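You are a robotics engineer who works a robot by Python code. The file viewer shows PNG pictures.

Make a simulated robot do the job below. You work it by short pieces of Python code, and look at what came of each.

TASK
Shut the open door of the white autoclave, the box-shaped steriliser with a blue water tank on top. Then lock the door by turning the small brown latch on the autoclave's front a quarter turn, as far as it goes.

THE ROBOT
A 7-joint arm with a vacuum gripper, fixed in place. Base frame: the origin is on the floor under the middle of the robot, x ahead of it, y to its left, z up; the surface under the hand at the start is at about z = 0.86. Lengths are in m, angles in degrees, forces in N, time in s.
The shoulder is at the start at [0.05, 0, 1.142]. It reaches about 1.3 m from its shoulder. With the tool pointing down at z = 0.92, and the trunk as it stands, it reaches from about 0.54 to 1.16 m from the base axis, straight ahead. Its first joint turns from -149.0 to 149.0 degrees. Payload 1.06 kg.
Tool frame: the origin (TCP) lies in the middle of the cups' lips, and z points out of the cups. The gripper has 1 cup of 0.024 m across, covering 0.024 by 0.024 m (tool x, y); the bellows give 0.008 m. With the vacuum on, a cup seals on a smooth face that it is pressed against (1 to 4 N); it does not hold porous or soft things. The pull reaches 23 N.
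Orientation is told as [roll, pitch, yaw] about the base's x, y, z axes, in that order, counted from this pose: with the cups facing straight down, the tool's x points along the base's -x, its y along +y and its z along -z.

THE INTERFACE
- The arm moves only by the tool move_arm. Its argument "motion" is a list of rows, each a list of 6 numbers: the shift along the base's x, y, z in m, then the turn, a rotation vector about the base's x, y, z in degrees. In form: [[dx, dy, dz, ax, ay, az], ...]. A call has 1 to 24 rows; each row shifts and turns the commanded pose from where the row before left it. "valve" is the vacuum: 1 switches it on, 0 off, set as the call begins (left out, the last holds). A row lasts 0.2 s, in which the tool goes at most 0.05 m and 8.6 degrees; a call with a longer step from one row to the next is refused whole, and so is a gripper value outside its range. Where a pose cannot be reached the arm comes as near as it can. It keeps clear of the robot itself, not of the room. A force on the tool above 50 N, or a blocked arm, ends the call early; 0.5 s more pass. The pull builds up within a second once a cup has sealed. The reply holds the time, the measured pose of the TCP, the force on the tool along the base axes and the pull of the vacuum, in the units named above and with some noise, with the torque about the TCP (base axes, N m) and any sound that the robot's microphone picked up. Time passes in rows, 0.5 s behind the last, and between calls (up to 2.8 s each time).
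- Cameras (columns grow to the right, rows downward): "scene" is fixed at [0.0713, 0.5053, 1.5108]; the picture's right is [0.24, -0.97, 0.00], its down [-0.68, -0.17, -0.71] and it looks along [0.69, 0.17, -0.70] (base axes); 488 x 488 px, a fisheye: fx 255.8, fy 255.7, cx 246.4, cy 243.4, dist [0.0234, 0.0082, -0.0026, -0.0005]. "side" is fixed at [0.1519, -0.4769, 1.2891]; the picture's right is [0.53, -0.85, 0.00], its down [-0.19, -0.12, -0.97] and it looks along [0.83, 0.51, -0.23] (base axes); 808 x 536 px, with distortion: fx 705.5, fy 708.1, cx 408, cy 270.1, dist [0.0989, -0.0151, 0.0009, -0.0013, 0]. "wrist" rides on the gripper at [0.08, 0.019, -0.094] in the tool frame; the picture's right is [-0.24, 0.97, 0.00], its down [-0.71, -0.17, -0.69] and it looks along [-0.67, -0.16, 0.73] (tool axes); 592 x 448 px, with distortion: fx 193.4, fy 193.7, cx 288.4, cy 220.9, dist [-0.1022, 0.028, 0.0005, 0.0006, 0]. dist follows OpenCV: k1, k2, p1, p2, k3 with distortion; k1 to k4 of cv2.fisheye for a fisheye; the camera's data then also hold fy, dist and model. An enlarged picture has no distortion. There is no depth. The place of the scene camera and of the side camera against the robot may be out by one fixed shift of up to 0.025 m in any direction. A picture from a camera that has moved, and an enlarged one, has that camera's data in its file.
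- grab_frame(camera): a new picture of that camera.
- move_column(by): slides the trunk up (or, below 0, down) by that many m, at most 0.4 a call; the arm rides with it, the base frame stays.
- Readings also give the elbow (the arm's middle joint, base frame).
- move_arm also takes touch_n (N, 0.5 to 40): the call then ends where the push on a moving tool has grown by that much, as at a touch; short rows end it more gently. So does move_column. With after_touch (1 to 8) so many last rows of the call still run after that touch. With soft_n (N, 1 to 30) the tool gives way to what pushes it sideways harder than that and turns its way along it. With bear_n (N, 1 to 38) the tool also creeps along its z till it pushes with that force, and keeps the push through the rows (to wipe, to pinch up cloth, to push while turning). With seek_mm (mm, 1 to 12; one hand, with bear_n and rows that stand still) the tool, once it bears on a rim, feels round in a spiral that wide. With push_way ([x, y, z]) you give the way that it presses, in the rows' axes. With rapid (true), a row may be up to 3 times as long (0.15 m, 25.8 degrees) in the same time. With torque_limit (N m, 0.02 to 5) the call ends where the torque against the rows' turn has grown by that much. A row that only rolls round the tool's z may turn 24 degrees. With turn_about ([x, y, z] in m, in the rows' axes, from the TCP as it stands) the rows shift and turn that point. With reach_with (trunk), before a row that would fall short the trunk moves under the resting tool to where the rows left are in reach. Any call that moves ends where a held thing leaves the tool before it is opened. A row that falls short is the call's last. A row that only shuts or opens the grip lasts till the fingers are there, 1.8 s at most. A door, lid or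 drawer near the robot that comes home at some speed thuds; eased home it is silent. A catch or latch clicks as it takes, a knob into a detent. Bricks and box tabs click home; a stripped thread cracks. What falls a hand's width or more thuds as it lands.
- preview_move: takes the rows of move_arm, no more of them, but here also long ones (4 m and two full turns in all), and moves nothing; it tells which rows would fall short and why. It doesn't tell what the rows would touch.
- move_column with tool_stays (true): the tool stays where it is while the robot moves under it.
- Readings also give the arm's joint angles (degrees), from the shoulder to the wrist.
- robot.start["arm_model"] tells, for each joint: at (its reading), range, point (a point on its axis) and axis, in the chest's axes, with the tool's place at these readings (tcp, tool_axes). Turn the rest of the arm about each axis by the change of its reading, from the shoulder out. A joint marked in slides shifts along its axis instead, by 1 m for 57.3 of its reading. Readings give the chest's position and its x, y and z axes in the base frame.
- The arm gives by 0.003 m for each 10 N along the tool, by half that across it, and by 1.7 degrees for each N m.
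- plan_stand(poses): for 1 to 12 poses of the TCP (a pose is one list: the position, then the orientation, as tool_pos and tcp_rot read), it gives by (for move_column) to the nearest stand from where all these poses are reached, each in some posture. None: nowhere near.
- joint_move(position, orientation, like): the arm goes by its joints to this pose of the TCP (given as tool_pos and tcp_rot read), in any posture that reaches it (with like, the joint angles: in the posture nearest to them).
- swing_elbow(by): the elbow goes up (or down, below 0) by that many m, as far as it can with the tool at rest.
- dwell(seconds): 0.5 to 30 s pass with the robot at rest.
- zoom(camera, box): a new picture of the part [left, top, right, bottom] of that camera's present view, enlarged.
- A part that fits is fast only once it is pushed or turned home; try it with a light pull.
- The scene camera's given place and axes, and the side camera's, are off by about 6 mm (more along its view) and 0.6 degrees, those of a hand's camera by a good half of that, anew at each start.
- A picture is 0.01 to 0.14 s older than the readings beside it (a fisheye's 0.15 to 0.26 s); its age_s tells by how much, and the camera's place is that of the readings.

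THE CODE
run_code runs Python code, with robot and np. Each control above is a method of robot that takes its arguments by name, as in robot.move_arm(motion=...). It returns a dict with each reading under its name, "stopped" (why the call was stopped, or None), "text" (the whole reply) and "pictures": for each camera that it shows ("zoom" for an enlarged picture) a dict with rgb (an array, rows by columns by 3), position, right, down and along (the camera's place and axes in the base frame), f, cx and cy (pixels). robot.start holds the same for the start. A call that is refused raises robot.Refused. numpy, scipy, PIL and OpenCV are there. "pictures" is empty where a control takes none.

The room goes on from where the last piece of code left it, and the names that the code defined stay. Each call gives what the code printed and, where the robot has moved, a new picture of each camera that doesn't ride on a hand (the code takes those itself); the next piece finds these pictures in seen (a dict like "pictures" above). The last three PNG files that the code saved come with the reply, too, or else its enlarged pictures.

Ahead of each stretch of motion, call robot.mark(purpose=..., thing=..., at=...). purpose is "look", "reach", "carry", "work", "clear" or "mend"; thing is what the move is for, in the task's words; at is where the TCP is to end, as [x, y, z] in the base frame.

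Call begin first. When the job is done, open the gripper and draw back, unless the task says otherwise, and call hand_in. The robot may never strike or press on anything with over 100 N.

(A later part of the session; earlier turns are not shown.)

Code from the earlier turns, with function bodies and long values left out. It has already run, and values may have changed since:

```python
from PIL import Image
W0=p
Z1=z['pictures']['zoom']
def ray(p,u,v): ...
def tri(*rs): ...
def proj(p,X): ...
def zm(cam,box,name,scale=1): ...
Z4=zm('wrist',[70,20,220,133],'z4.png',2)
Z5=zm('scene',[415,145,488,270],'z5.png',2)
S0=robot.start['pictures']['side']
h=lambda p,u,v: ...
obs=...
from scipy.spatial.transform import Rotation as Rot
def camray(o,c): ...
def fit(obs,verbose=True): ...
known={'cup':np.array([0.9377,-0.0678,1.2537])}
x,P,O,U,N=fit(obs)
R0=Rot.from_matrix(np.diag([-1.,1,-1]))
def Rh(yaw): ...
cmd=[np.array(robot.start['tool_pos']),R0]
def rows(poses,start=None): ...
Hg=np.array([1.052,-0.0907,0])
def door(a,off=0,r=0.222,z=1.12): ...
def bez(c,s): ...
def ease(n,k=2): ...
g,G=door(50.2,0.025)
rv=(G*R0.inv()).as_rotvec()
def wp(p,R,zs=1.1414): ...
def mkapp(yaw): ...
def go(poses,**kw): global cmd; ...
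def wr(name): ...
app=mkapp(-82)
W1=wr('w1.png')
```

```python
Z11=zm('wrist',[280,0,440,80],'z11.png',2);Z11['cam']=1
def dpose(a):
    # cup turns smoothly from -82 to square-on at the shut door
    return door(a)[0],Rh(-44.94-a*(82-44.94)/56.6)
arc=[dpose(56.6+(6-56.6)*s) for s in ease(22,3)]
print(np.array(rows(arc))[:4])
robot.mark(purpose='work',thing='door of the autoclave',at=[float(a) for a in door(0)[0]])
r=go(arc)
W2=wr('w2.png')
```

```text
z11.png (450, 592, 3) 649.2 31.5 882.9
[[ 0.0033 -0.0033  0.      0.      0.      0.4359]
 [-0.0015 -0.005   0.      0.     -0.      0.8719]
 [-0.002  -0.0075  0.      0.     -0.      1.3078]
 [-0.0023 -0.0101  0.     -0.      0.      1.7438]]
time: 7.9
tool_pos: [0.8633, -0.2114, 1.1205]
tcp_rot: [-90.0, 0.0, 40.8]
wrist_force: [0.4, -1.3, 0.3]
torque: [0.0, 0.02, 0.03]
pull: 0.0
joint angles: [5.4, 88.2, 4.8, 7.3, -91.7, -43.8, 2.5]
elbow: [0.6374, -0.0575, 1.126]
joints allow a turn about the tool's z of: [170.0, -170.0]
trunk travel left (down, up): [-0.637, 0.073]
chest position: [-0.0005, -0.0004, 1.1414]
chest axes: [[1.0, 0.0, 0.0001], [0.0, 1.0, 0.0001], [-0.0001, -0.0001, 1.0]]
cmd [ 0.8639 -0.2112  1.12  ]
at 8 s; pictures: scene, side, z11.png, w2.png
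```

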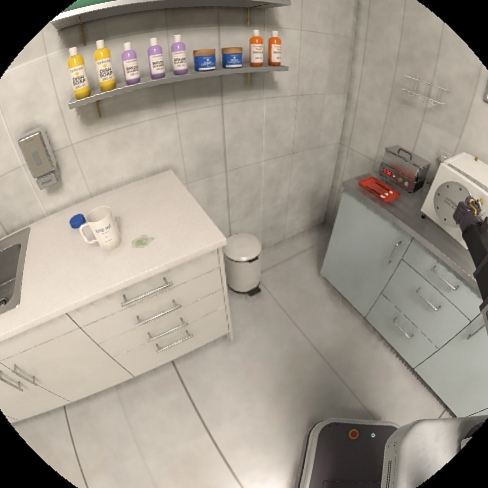

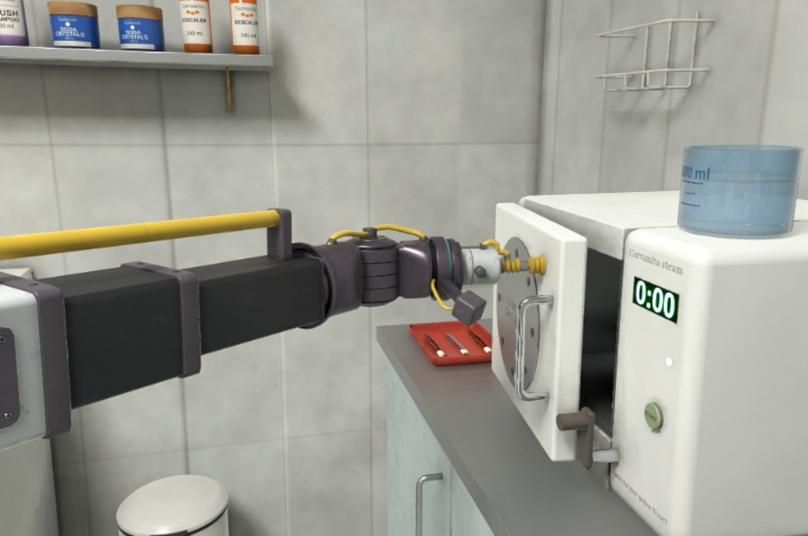

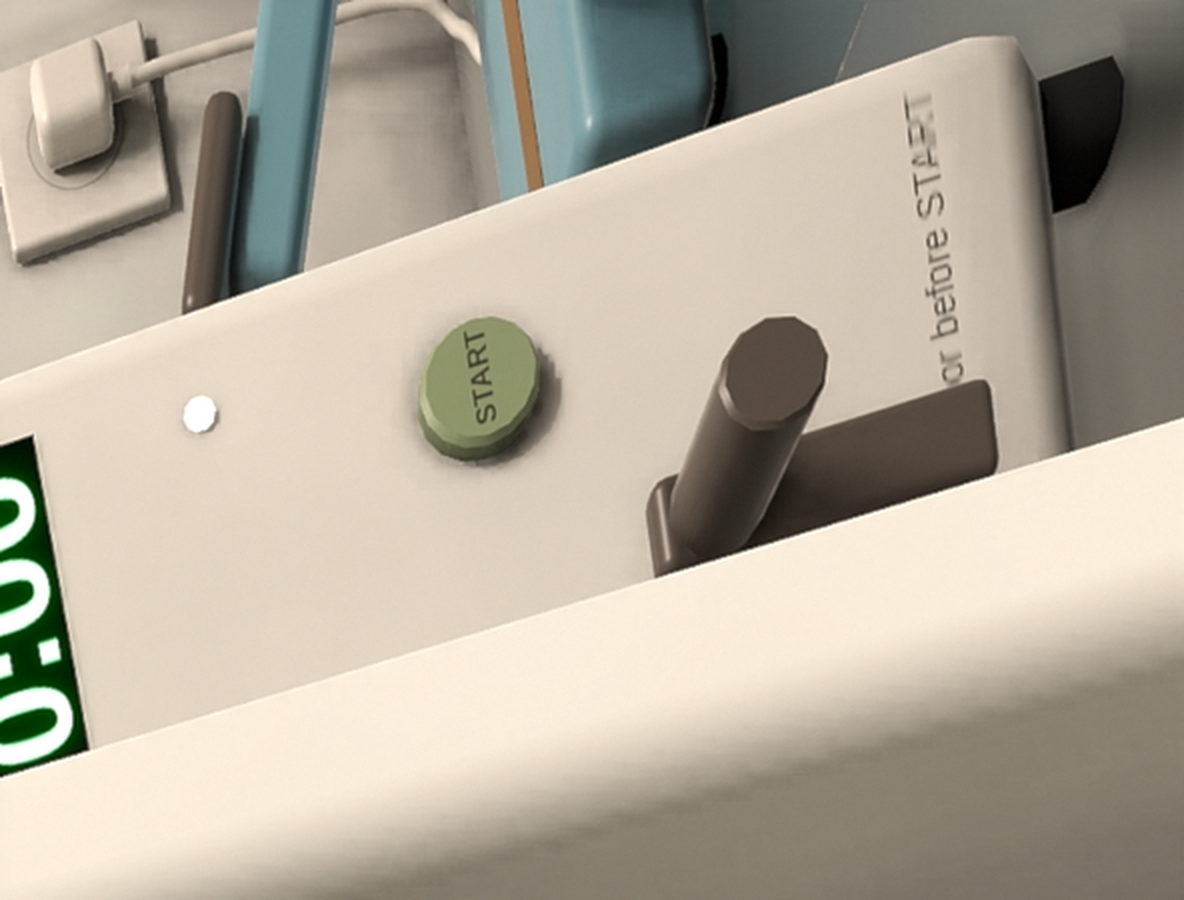

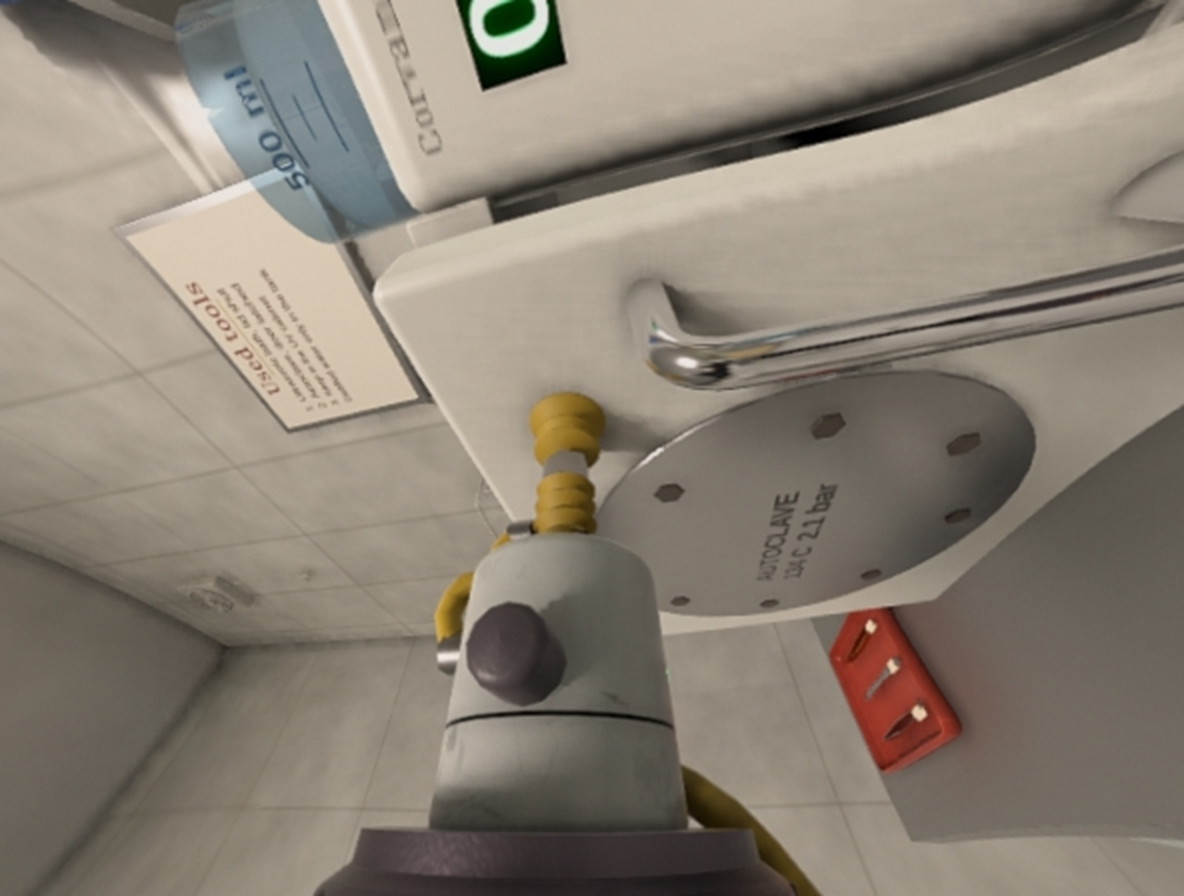

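```python
arc=[(door(a)[0],dpose(max(a,0))[1]) for a in np.linspace(6,-4,12)[1:]]
r=go(arc,touch_n=7)
print('u,n',(np.array(r['tool_pos'])-O)@U,(np.array(r['tool_pos'])-O)@N, 'Fn',np.array(r['wrist_force'])@N)
W3=wr('w3.png')
Z12=zm('side',[510,350,690,500],'z12.png');Z12['cam']=0
Z13=zm('side',[490,180,690,320],'z13.png');Z13['cam']=0
```

```text
time: 10.9
tool_pos: [0.8838, -0.2381, 1.1203]
tcp_rot: [-89.8, 0.0, 44.8]
wrist_force: [-1.3, 4.4, -0.8]
torque: [-0.03, 0.01, -0.02]
pull: 0.1
joint angles: [8.2, 88.3, 5.2, 7.7, -92.2, -37.0, 2.8]
elbow: [0.6513, -0.0873, 1.1245]
joints allow a turn about the tool's z of: [170.0, -170.0]
trunk travel left (down, up): [-0.637, 0.073]
chest position: [-0.0006, 0.0002, 1.1414]
chest axes: [[1.0, 0.0002, 0.0002], [-0.0002, 1.0, -0.0004], [-0.0002, 0.0004, 1.0]]
heard: click
stopped in row 11: the force on the tool changed by as much as was asked; the commanded pose now lies on the row's line, as far along as the tool got
STOPPED stopped in row 11: the force on the tool changed by as much as was asked; the commanded pose now lies on the row's line, as far along as the tool got
cmd [ 0.8838 -0.2381  1.1203]
u,n 0.054958992944630046 0.02281007222759275 Fn 4.028175919400893
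z12.png (539, 808, 3) 2569.3 -285.7 -285.2
z13.png (539, 808, 3) 2730.7 -293.1 346.6
at 11 s; pictures: scene, side, w3.png, z12.png, z13.png
```

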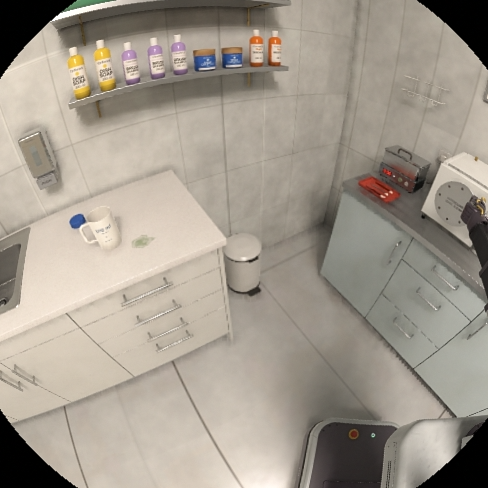

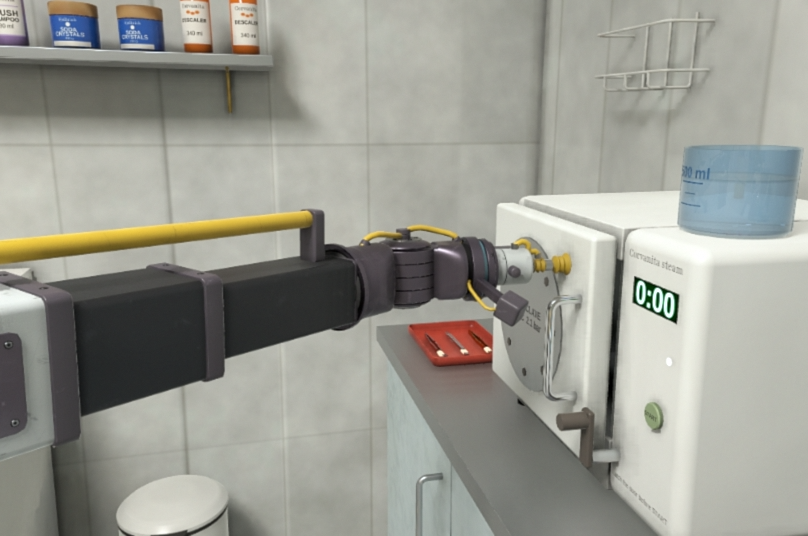

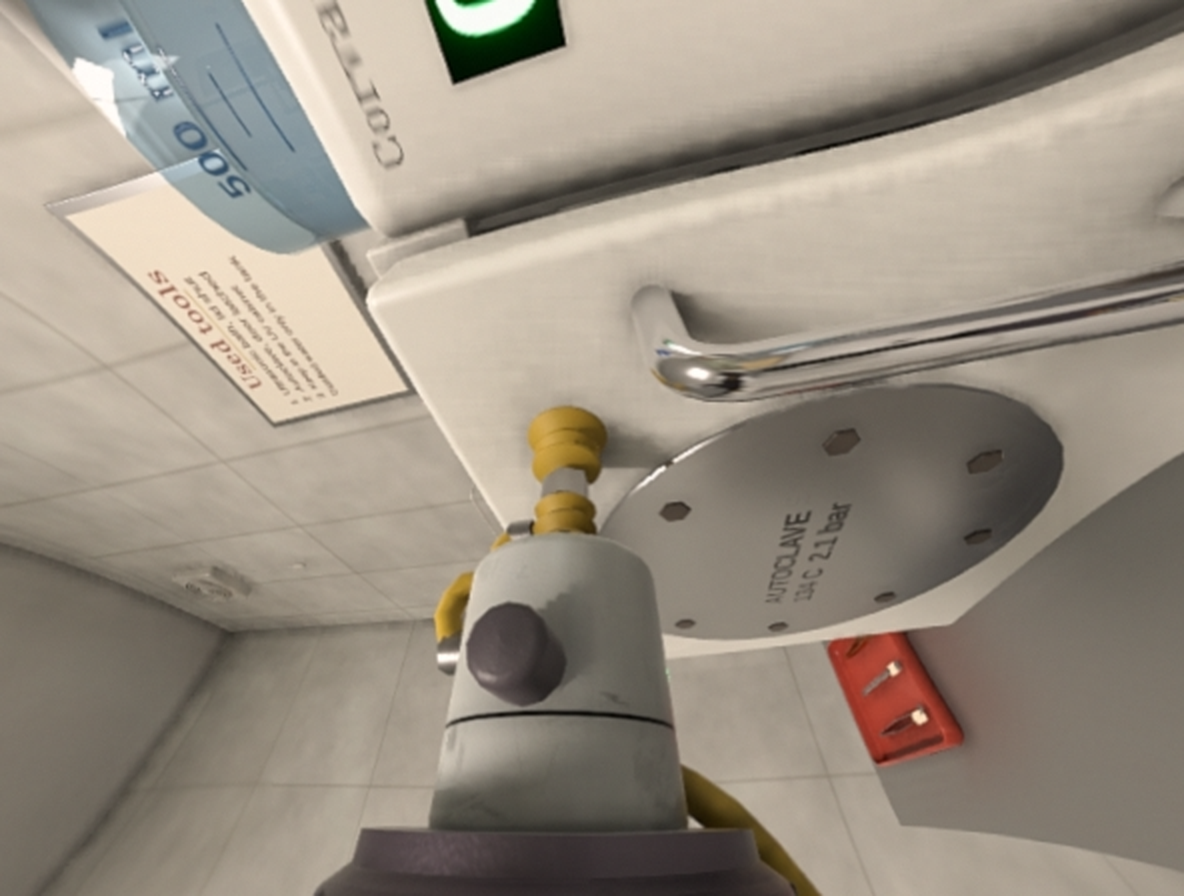

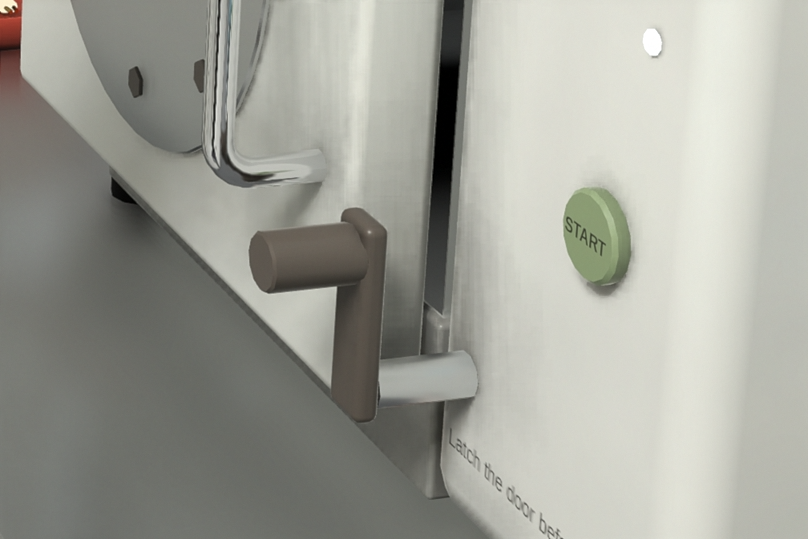

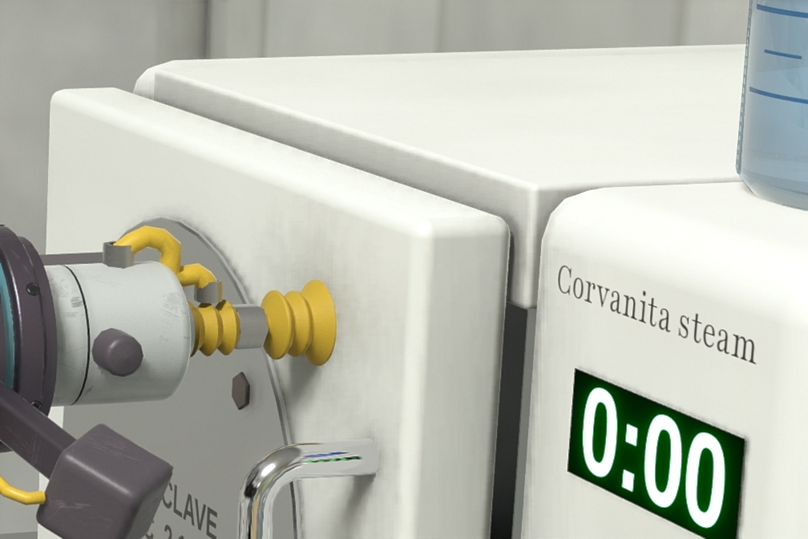

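```python
obs['knob']=[(Z1,286,219),h(Z4,554,212),h(Z5,671,783),h(Z11,776,372)]
obs['start']=[(Z1,558,197),h(Z4,88,357),h(Z5,922,768),h(Z11,482,377)]
obs['post']=[(Z12,466,374),h(Z4,650,535)]
obs['kroot']=[(Z12,357,253),h(Z4,551,370)]
obs['beamTR']=[(Z13,533,187),h(W0,80,279),h(W2,408,222),h(W3,369,254)]
obs['beamBR']=[(Z13,530,308),h(W0,141,259),h(Z5,962,472),h(W2,487,198),h(W3,464,220)]
obs['lcdTL']=[(Z13,575,368),h(W2,483,90),h(W3,453,84)]
obs['lcdBL']=[(Z13,568,471),h(W2,566,62),h(W3,566,45)]
obs['Hroot']=[(Z13,372,457),h(W3,652,300)]
obs['Dcorner']=[(Z13,420,222),h(W3,371,297)]
obs['DhingeB']=[(Z12,21,76),h(W3,952,624)]
x,P,O,U,N=fit(obs)
C=x[:18].reshape(3,6)
def cray(p,u,v):
    pos,d,B,c=camray((p,u,v),None); return pos+B@C[c,:3],Rot.from_rotvec(B@C[c,3:]).apply(d)
def loc(X): X=np.array(X);return np.array([(X-O)@U,(X-O)@N,X[2]])
def wld(u,n,z): return O+U*u+N*n+[0,0,z]
def onpl(o,ax,val):
    a,d=cray(*o); t=(val-(a-O)@ax)/(d@ax); return loc(a+t*d)
ku=loc(P['knob'])[0];hu=loc(P['Hroot'])[0]
for nm,px in dict(post=(466,374),postplate=(379,382),posttop=(420,354),postbot=(420,403),ktop=(310,226),kbot=(310,290),kend=(262,262),kroot=(357,253),platebot=(347,410),platetop=(357,220)).items(): print(nm,onpl((Z12,*px),U,ku))
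for nm,px in dict(hroot=(316,166),hbot=(270,186),hout=(202,120),hin=(235,120)).items(): print(nm,onpl((Z12,*px),U,hu))
print('cup',onpl((Z13,321,322),U,loc(r['tool_pos'])[0]),loc(r['tool_pos']))
for px in [(376,330),(425,421),(492,534)]:
    a,d=cray(S0,*px);print('counter edge',loc(a+d*(0.865-a[2])/d[2]))
```

```text
cost 19.158951641717376 
 [[-0.0004  0.0098 -0.0255  0.008  -0.0009 -0.001 ]
 [ 0.0028  0.0028 -0.0005  0.0021  0.0001 -0.0007]
 [-0.0024  0.0096 -0.0076  0.0108 -0.0062  0.0153]] 
ang 45.243971755038864 W 0.26136453956889466
cup [ 0.9377 -0.0678  1.2537] [0.2177 0.1079]
beamTR [ 0.861  -0.2983  1.1677] [0. 0.]
beamBR [ 0.861  -0.2983  1.1349] [0. 0.]
sillTR [ 0.861  -0.2983  0.9345] [0. 0.]
sillBR [ 0.861  -0.2983  0.8756] [0. 0.]
beamTL [ 1.0451 -0.1127  1.1677] [ 0.2614 -0.    ]
beamBL [ 1.0451 -0.1127  1.1349] [ 0.2614 -0.    ]
sillTL [ 1.0451 -0.1127  0.9345] [ 0.2614 -0.    ]
sillBL [ 1.0451 -0.1127  0.8756] [ 0.2614 -0.    ]
start [ 0.7985 -0.3519  0.9988] [-0.0821  0.0067]
knob [ 0.7985 -0.2623  0.9693] [-0.0185  0.0698]
dTFi [ 0.7796 -0.0668  1.1573] [0.1071 0.2208]
dTFo [ 0.7814 -0.041   1.1578] [0.1267 0.2378]
dBFi [ 0.7773 -0.066   0.9112] [0.106 0.223]
dBFo [ 0.7775 -0.0418  0.9111] [0.1233 0.2399]
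dTHi [ 1.055  -0.0915  1.1592] [0.2835 0.0079]
dTHo [ 1.0587 -0.0659  1.1584] [0.3043 0.0233]
hT [ 0.8017 -0.0065  1.0859] [0.1655 0.2476]
hB [ 0.8002 -0.0076  0.98  ] [0.1636 0.2478]
post [ 0.846  -0.3103  0.9266] [-0.0191  0.0022]
kroot [ 0.8184 -0.2834  0.9694] [-0.0194  0.0408]
lcdTL [ 0.8384 -0.3178  1.1247] [-0.0298  0.0024]
lcdBL [ 0.8384 -0.3179  1.0968] [-0.0298  0.0022]
Hroot [ 0.855  -0.26    1.0882] [0.023  0.0313]
Dcorner [ 0.8445 -0.2736  1.1575] [0.0059 0.0292]
DhingeB [ 1.0354 -0.0763  0.9137] [0.2805 0.0325]
post [-0.0185  0.0018  0.9262]
postplate [-0.0185  0.0303  0.927 ]
posttop [-0.0185  0.0174  0.9345]
postbot [-0.0185  0.0164  0.9186]
ktop [-0.0185  0.0554  0.9791]
kbot [-0.0185  0.0542  0.959 ]
kend [-0.0185  0.0699  0.9694]
kroot [-0.0185  0.0399  0.9691]
platebot [-0.0185  0.0401  0.9192]
platetop [-0.0185  0.0405  0.9794]
hroot [0.023  0.0329 0.9787]
hbot [0.023  0.0479 0.9736]
hout [0.023  0.0714 0.9971]
hin [0.023  0.0606 0.9962]
cup [0.0588 0.0312 1.1199] [0.0588 0.0262 1.1203]
counter edge [0.6647 0.134  0.865 ]
counter edge [0.2363 0.147  0.865 ]
counter edge [-0.0369  0.1487  0.865 ]
at 11 s; pictures: none, as the robot has not moved
```

```python
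RL=Rh(-45)
p0=loc(cmd[0]);print(p0)
ctrl=[p0,[0.058,0.095,1.125],[-0.045,0.10,1.10],[-0.048,0.084,0.968]]
path=[(wld(*bez(ctrl,s)),RL) for s in ease(12)]
print(np.array([loc(a) for a,b in path]))
pv=robot.preview_move(motion=rows(path))['text'];print(pv)
assert 'every row' in pv
robot.mark(purpose='reach',thing='small brown latch',at=[float(a) for a in wld(-0.048,0.048,0.968)])
r=go(path)
W4=wr('w4.png')
Z14=zm('side',[520,370,670,490],'z14.png');Z14['cam']=0
Z15=zm('wrist',[220,130,420,280],'z15.png',2);Z15['cam']=1
```

```text
[0.0588 0.0262 1.1203]
[[ 0.0584  0.0329  1.1207]
 [ 0.0557  0.045   1.1207]
 [ 0.0477  0.0602  1.1189]
 [ 0.0359  0.0721  1.1144]
 [ 0.0217  0.0809  1.1067]
 [ 0.0062  0.0869  1.0954]
 [-0.0093  0.0904  1.08  ]
 [-0.0238  0.0916  1.06  ]
 [-0.0358  0.0907  1.035 ]
 [-0.0443  0.0881  1.0045]
 [-0.0474  0.0855  0.9808]
 [-0.048   0.084   0.968 ]]
every row is in reach
time: 13.7
tool_pos: [0.7677, -0.2737, 0.9653]
tcp_rot: [-89.9, 0.0, 45.3]
wrist_force: [0.2, 0.3, -0.5]
torque: [0.01, -0.01, 0.02]
pull: 0.1
joint angles: [13.4, 73.5, 2.9, 5.2, -115.1, -34.9, 29.7]
elbow: [0.537, -0.1155, 0.9938]
joints allow a turn about the tool's z of: [140.0, -200.0]
trunk travel left (down, up): [-0.637, 0.073]
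chest position: [-0.0004, -0.0003, 1.1414]
chest axes: [[1.0, 0.0, 0.0], [0.0, 1.0, 0.0], [0.0, 0.0, 1.0]]
cmd [ 0.7676 -0.2733  0.968 ]
z14.png (539, 808, 3) 3209.0 -435.9 -446.2
z15.png (450, 592, 3) 542.5 198.7 273.7
at 14 s; pictures: scene, side, w4.png, z14.png, z15.png
```

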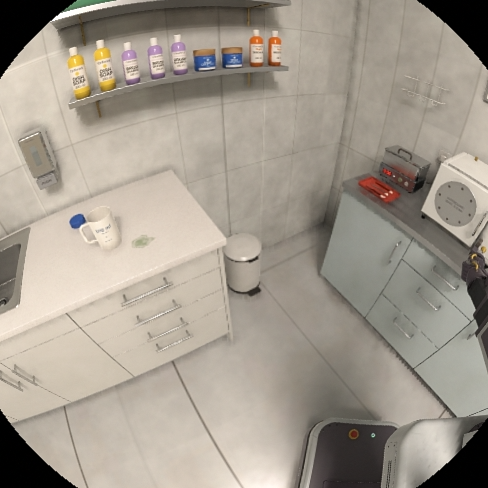

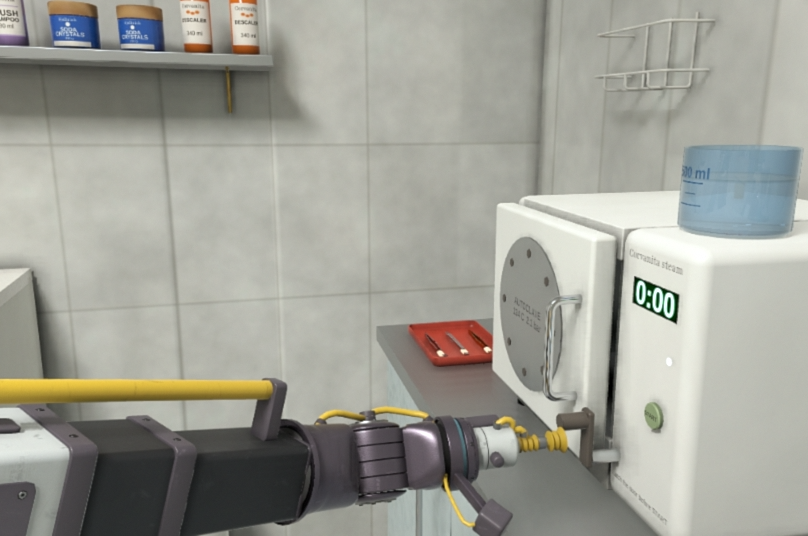

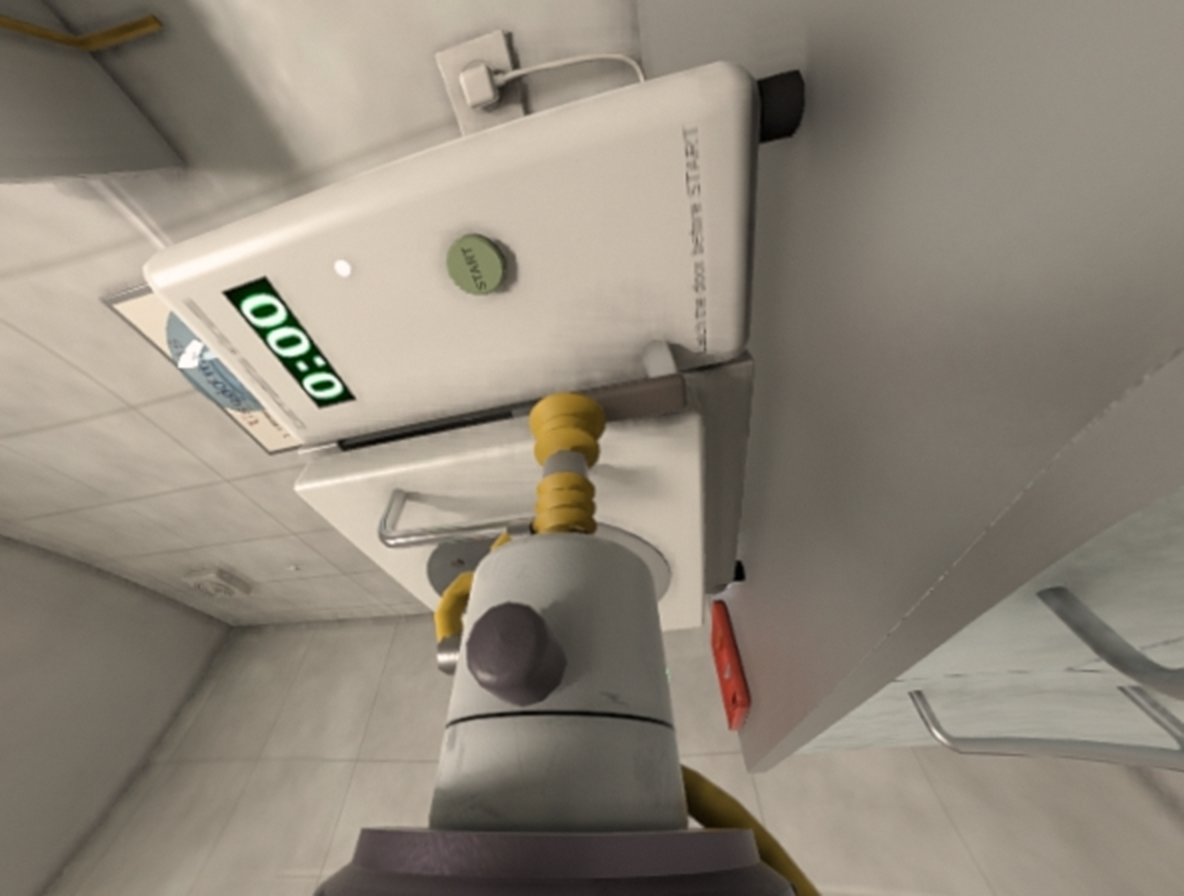

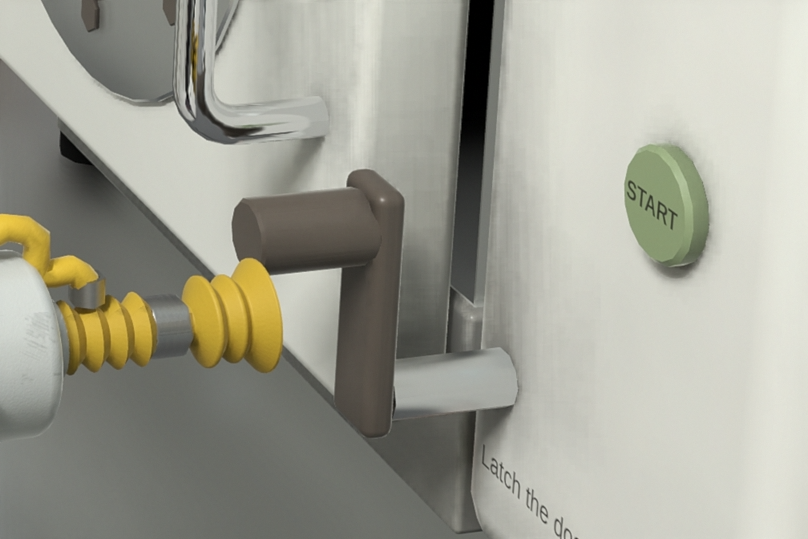

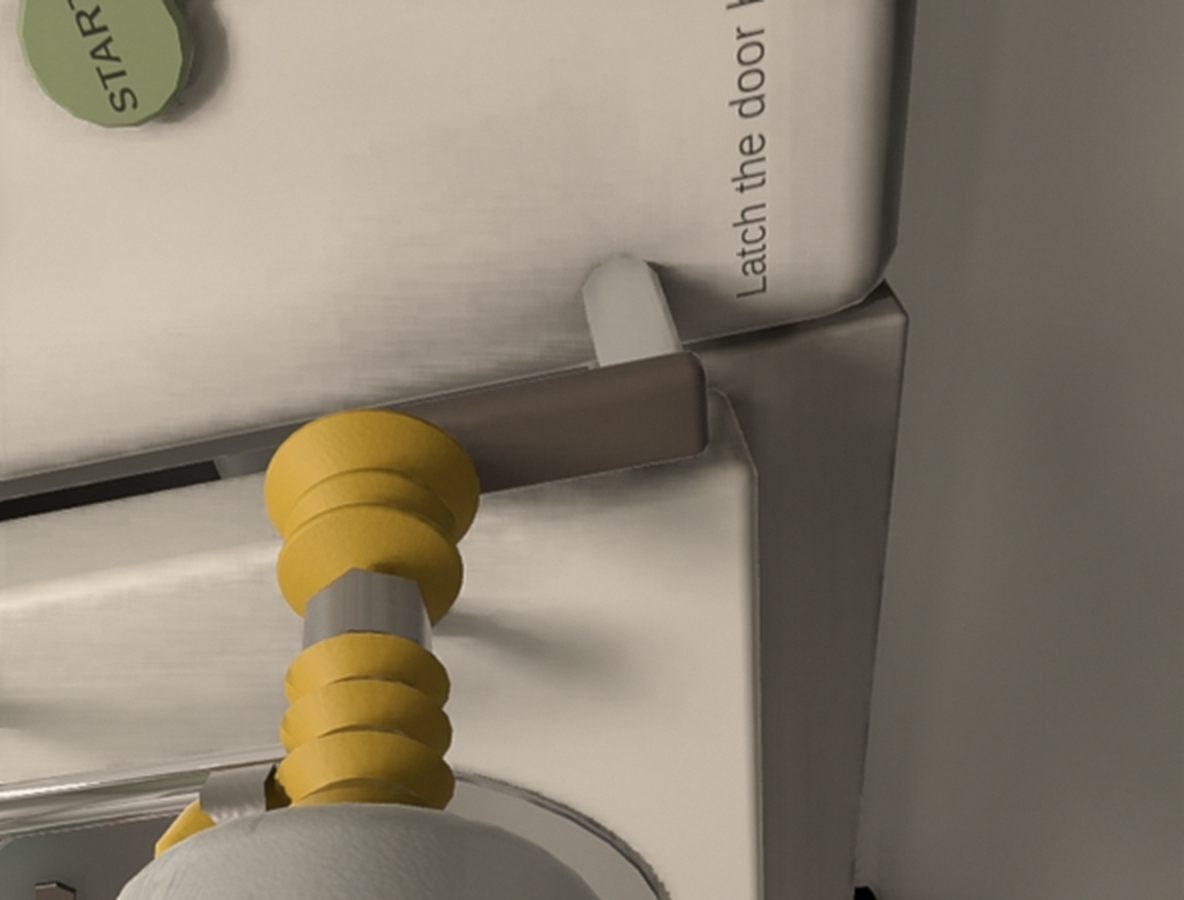

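```python
def tcp_from(p):
    B0=np.stack([W0['right'],W0['down'],W0['along']],1);B=np.stack([p['right'],p['down'],p['along']],1)
    return p['position']+B@B0.T@(known['cup']-W0['position'])
print(tcp_from(W4),tcp_from(Z15),r['tool_pos'],cmd[0])
known['cup2']=tcp_from(Z15)
obs['cup2']=[(Z14,257,315),h(Z15,372,490)]
obs['start']+=[h(W4,474,266)]
obs['post']+=[h(Z15,624,292)]
obs['sillBR']+=[h(Z15,908,316)]
obs['lcdTL']+=[h(W4,319,407)]
obs['lcdBL']+=[h(W4,356,399)]
obs['Dcorner']+=[h(W4,297,488)]
obs['DhingeB']+=[h(W4,702,627)]
x,P,O,U,N=fit(obs);C=x[:18].reshape(3,6)
ku=loc(P['knob'])[0];hu=loc(P['Hroot'])[0]
for nm,px in dict(post=(466,374),postplate=(379,382),ktop=(310,226),kbot=(310,290),kend=(262,262),kroot=(357,253),platebot=(347,410),platetop=(357,220)).items(): print(nm,onpl((Z12,*px),U,ku))
for nm,px in dict(hroot=(316,166),hbot=(270,186),hout=(202,120),hin=(235,120)).items(): print(nm,onpl((Z12,*px),U,hu))
for px in [(700,360),(704,455)]: print('plate corner',onpl(h(Z15,*px),N,0.039))
print('cup',onpl((Z14,257,315),U,loc(known['cup2'])[0]),loc(known['cup2']),loc(cmd[0]))
```

```text
[ 0.766  -0.2724  0.9643] [ 0.766  -0.2724  0.9643] [0.7677, -0.2737, 0.9653] [ 0.7676 -0.2733  0.968 ]
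cost 29.60868635278031 
 [[-0.0062  0.01   -0.0231  0.0081  0.0052  0.0009]
 [ 0.0028  0.0032  0.0001  0.0063  0.0014  0.0009]
 [-0.0017  0.0074 -0.0085  0.0101 -0.0079  0.0175]] 
ang 44.92601616358351 W 0.26128660932619685
cup [ 0.9377 -0.0678  1.2537] [0.2167 0.1077]
cup2 [ 0.766  -0.2724  0.9643] [-0.0493  0.0841]
beamTR [ 0.8603 -0.2971  1.1669] [0. 0.]
beamBR [ 0.8603 -0.2971  1.1343] [0. 0.]
sillTR [ 0.8603 -0.2971  0.9341] [0. 0.]
sillBR [ 0.8603 -0.2971  0.8752] [0. 0.]
beamTL [ 1.0453 -0.1125  1.1669] [0.2613 0.    ]
beamBL [ 1.0453 -0.1125  1.1343] [0.2613 0.    ]
sillTL [ 1.0453 -0.1125  0.9341] [0.2613 0.    ]
sillBL [ 1.0453 -0.1125  0.8752] [0.2613 0.    ]
start [ 0.7974 -0.3501  0.9987] [-0.082   0.0069]
knob [ 0.7977 -0.2607  0.9691] [-0.0187  0.07  ]
dTFi [ 0.7792 -0.0661  1.1573] [0.1057 0.2208]
dTFo [ 0.781  -0.0403  1.1578] [0.1252 0.2378]
dBFi [ 0.7769 -0.0649  0.9115] [0.1049 0.2233]
dBFo [ 0.7772 -0.0408  0.9115] [0.1221 0.2401]
dTHi [ 1.0554 -0.0915  1.1586] [0.2833 0.0078]
dTHo [ 1.0588 -0.0657  1.1578] [0.3039 0.0237]
hT [ 0.8016 -0.0059  1.086 ] [0.164  0.2476]
hB [ 0.8001 -0.0069  0.9802] [0.1623 0.2479]
post [ 0.8452 -0.3085  0.9265] [-0.0188  0.0026]
kroot [ 0.8176 -0.2818  0.9692] [-0.0195  0.041 ]
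lcdTL [ 0.8372 -0.3164  1.1241] [-0.03    0.0026]
lcdBL [ 0.8369 -0.3161  1.0966] [-0.03    0.0031]
Hroot [ 0.8529 -0.259   1.0882] [0.0216 0.0322]
Dcorner [ 0.8443 -0.2722  1.1565] [0.0062 0.0289]
DhingeB [ 1.036  -0.0762  0.9136] [0.2804 0.0323]
post [-0.0187  0.0023  0.926 ]
postplate [-0.0187  0.0307  0.9268]
ktop [-0.0187  0.0557  0.9788]
kbot [-0.0187  0.0546  0.9588]
kend [-0.0187  0.0703  0.9692]
kroot [-0.0187  0.0403  0.9688]
platebot [-0.0187  0.0406  0.919 ]
platetop [-0.0187  0.0409  0.9792]
hroot [0.0216 0.0339 0.9789]
hbot [0.0216 0.0489 0.9739]
hout [0.0216 0.0722 0.9974]
hin [0.0216 0.0614 0.9964]
plate corner [-0.0263  0.039   0.92  ]
plate corner [-0.0076  0.039   0.9203]
cup [-0.0493  0.0824  0.9657] [-0.0493  0.0841  0.9643] [-0.0488  0.0824  0.968 ]
at 14 s; pictures: none, as the robot has not moved
```

```python
p0=loc(cmd[0]);g=np.array([-0.0455,0.049,0.9645])
path=[(wld(*(p0+(g-p0)*s)),RL) for s in ease(5,1)]
robot.mark(purpose='reach',thing='small brown latch',at=[float(a) for a in wld(*g)])
r=go(path)
W5=wr('w5.png')
print(loc(r['tool_pos']),loc(tcp_from(W5)))
Z16=zm('side',[520,370,670,490],'z16.png');Z16['cam']=0
Z17=zm('wrist',[220,150,420,300],'z17.png',2);Z17['cam']=1
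```

```text
time: 15.2
tool_pos: [0.7946, -0.2969, 0.9641]
tcp_rot: [-89.9, 0.1, 45.3]
wrist_force: [0.6, 0.1, -0.8]
torque: [0.02, 0.03, 0.0]
pull: 0.0
joint angles: [14.8, 74.1, 3.8, 6.1, -115.4, -33.4, 29.6]
elbow: [0.5637, -0.1344, 0.9905]
joints allow a turn about the tool's z of: [140.0, -200.0]
trunk travel left (down, up): [-0.637, 0.073]
chest position: [-0.0004, -0.0003, 1.1414]
chest axes: [[1.0, 0.0, 0.0], [0.0, 1.0, 0.0], [0.0, 0.0, 1.0]]
cmd [ 0.7935 -0.2945  0.9645]
[-0.0464  0.0465  0.9641] [-0.0464  0.0486  0.9609]
z16.png (539, 808, 3) 3209.0 -435.9 -446.2
z17.png (450, 592, 3) 545.6 198.7 213.0
at 15 s; pictures: scene, side, w5.png, z16.png, z17.png
```

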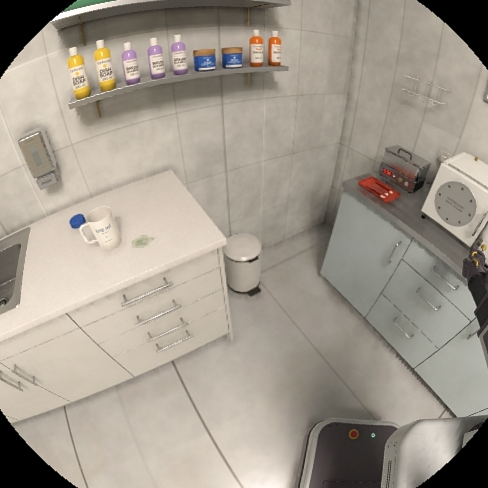

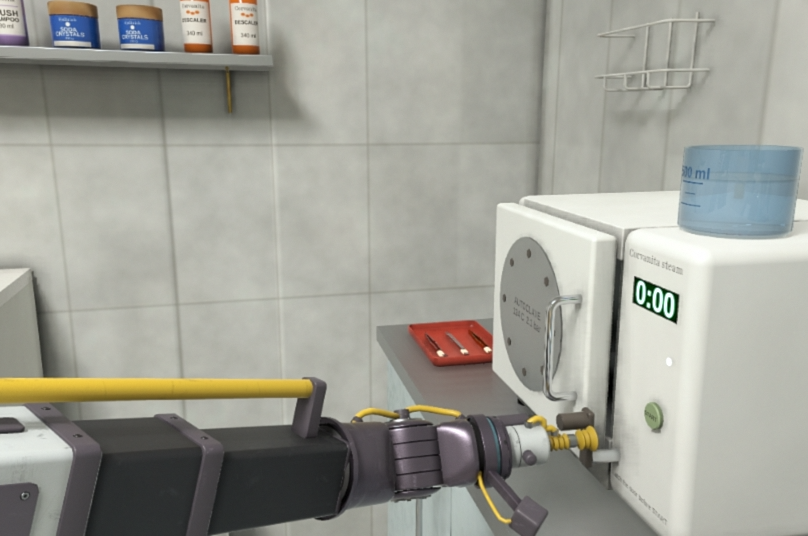

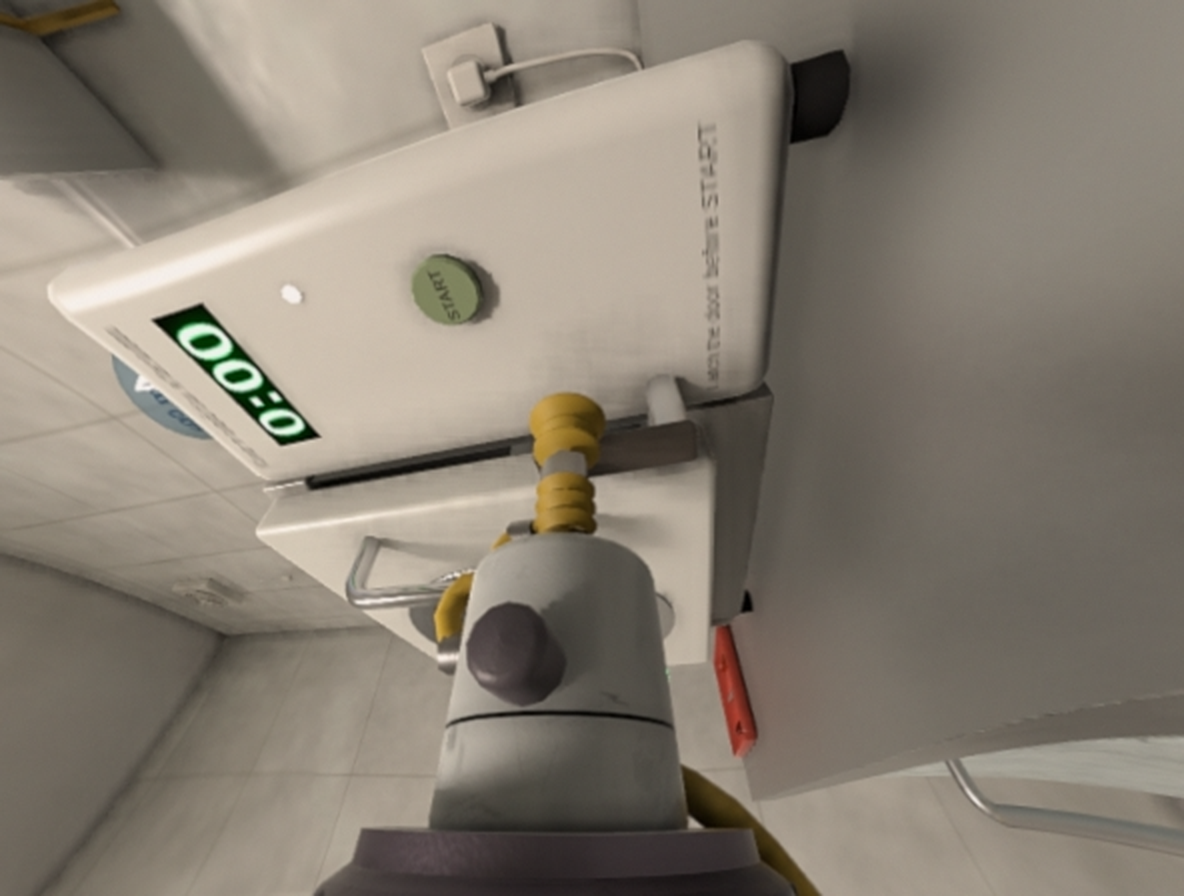

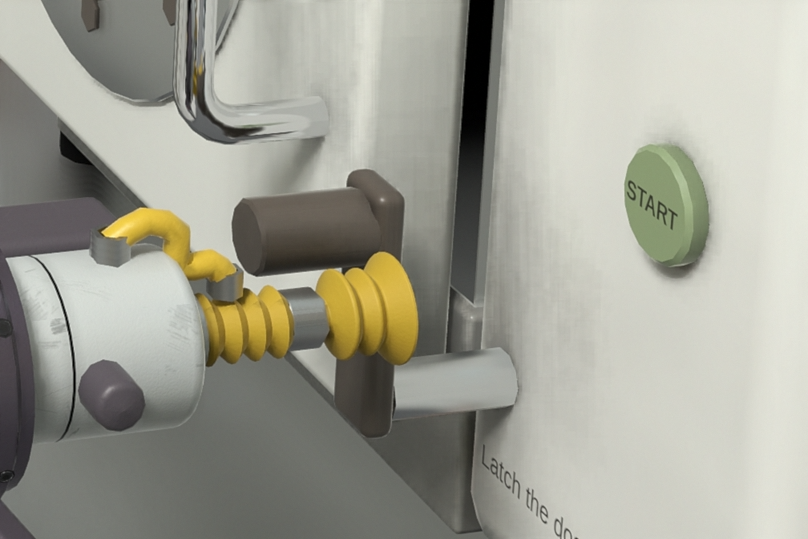

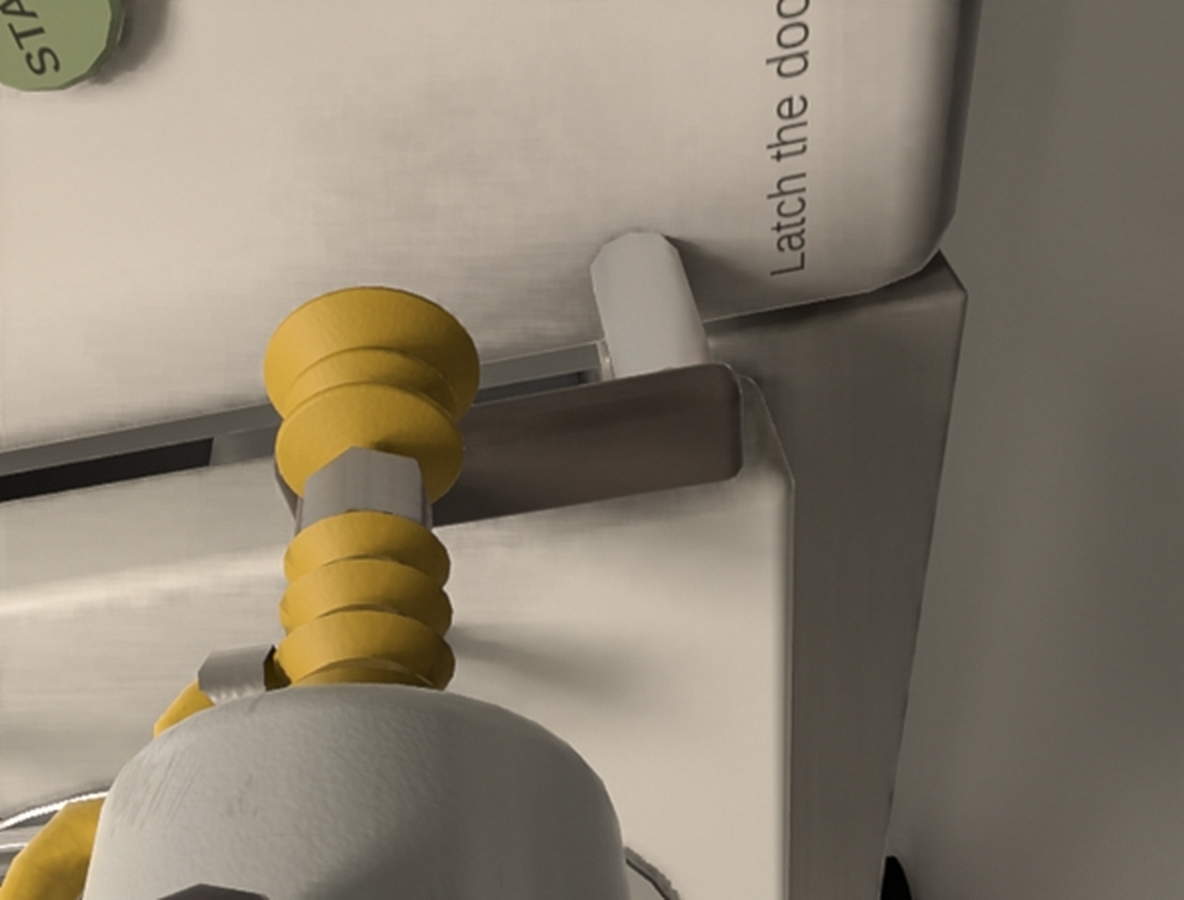

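```python
print('side ray',onpl((Z16,390,308),U,-0.0464),'reading',loc(r['tool_pos']))
print('tri',loc(tri(cray(Z16,390,308),cray(*h(Z17,372,368)))[0]))
for px in [(735,372),(738,476)]: print('plate corner',onpl(h(Z17,*px),N,0.039))
print('post',onpl(h(Z17,638,270),N,0.0026))
for W,tp in ((W1,[0.8347,-0.0221,1.1192]),(W2,[0.8633,-0.2114,1.1205]),(W3,[0.8838,-0.2381,1.1203]),(W4,[0.7677,-0.2737,0.9653]),(W5,r['tool_pos'])): print(tcp_from(W)-tp)
w=robot.grab_frame(camera='wrist');print(loc(tcp_from(w['pictures']['wrist'])),{k:v for k,v in w.items() if k!='pictures'})
```

```text
side ray [-0.0464  0.0485  0.9621] reading [-0.0464  0.0465  0.9641]
tri [-0.0459  0.0478  0.9615]
plate corner [-0.0278  0.039   0.9195]
plate corner [-0.0088  0.039   0.9197]
post [-0.0189  0.0026  0.9263]
[ 0.0001  0.0029 -0.0022]
[-0.0019  0.0023 -0.0032]
[-0.0021  0.0012 -0.0026]
[-0.0017  0.0013 -0.001 ]
[-0.0014  0.0015 -0.0032]
[-0.0464  0.0486  0.9609] {'stopped': None, 'text': 'taken', 'taken': ''}
at 15 s; pictures: none, as the robot has not moved
```

```python
off=np.array([0.0005,0,0.0025]);pv0=np.array([-0.0187,0.049,0.9265])
def lp(a,rad=0.0418):
    t=np.radians(a);return wld(*(pv0+off+[rad*np.sin(t),0,rad*np.cos(t)])),RL
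path=[lp(a) for a in np.linspace(-29,72,17)]
print(robot.preview_move(motion=rows(path))['text'])
robot.mark(purpose='work',thing='small brown latch',at=[float(a) for a in lp(62)[0]])
r=go(path,touch_n=8)
q=loc(r['tool_pos'])-off-pv0;F=np.array(r['wrist_force']);print(q,np.degrees(np.arctan2(q[0],q[2])),'F',F@U,F@N,F[2])
Z18=zm('side',[520,370,670,490],'z18.png');Z18['cam']=0
Z19=zm('wrist',[220,130,420,280],'z19.png',2);Z19['cam']=1
```

```text
every row is in reach
time: 19.6
tool_pos: [0.8399, -0.249, 0.9433]
tcp_rot: [-90.0, 0.0, 45.2]
wrist_force: [-1.9, -1.2, 3.5]
torque: [0.02, 0.01, 0.01]
pull: 0.0
joint angles: [9.8, 73.4, 5.0, 7.2, -112.3, -38.4, 27.5]
elbow: [0.6101, -0.0965, 0.9726]
joints allow a turn about the tool's z of: [140.0, -200.0]
trunk travel left (down, up): [-0.637, 0.073]
chest position: [-0.0008, -0.0003, 1.1414]
chest axes: [[1.0, -0.0002, 0.0004], [0.0002, 1.0, 0.0], [-0.0004, 0.0, 1.0]]
stopped in row 17: the force on the tool changed by as much as was asked; the commanded pose now lies on the row's line, as far along as the tool got
STOPPED stopped in row 17: the force on the tool changed by as much as was asked; the commanded pose now lies on the row's line, as far along as the tool got
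cmd [ 0.8399 -0.249   0.9433]
[ 0.0377 -0.0005  0.0143] 69.21836374325962 F -2.1926683359057266 0.49214384961758084 3.5
z18.png (539, 808, 3) 3209.0 -435.9 -446.2
z19.png (450, 592, 3) 542.5 198.7 273.7
at 20 s; pictures: scene, side, z18.png, z19.png
```

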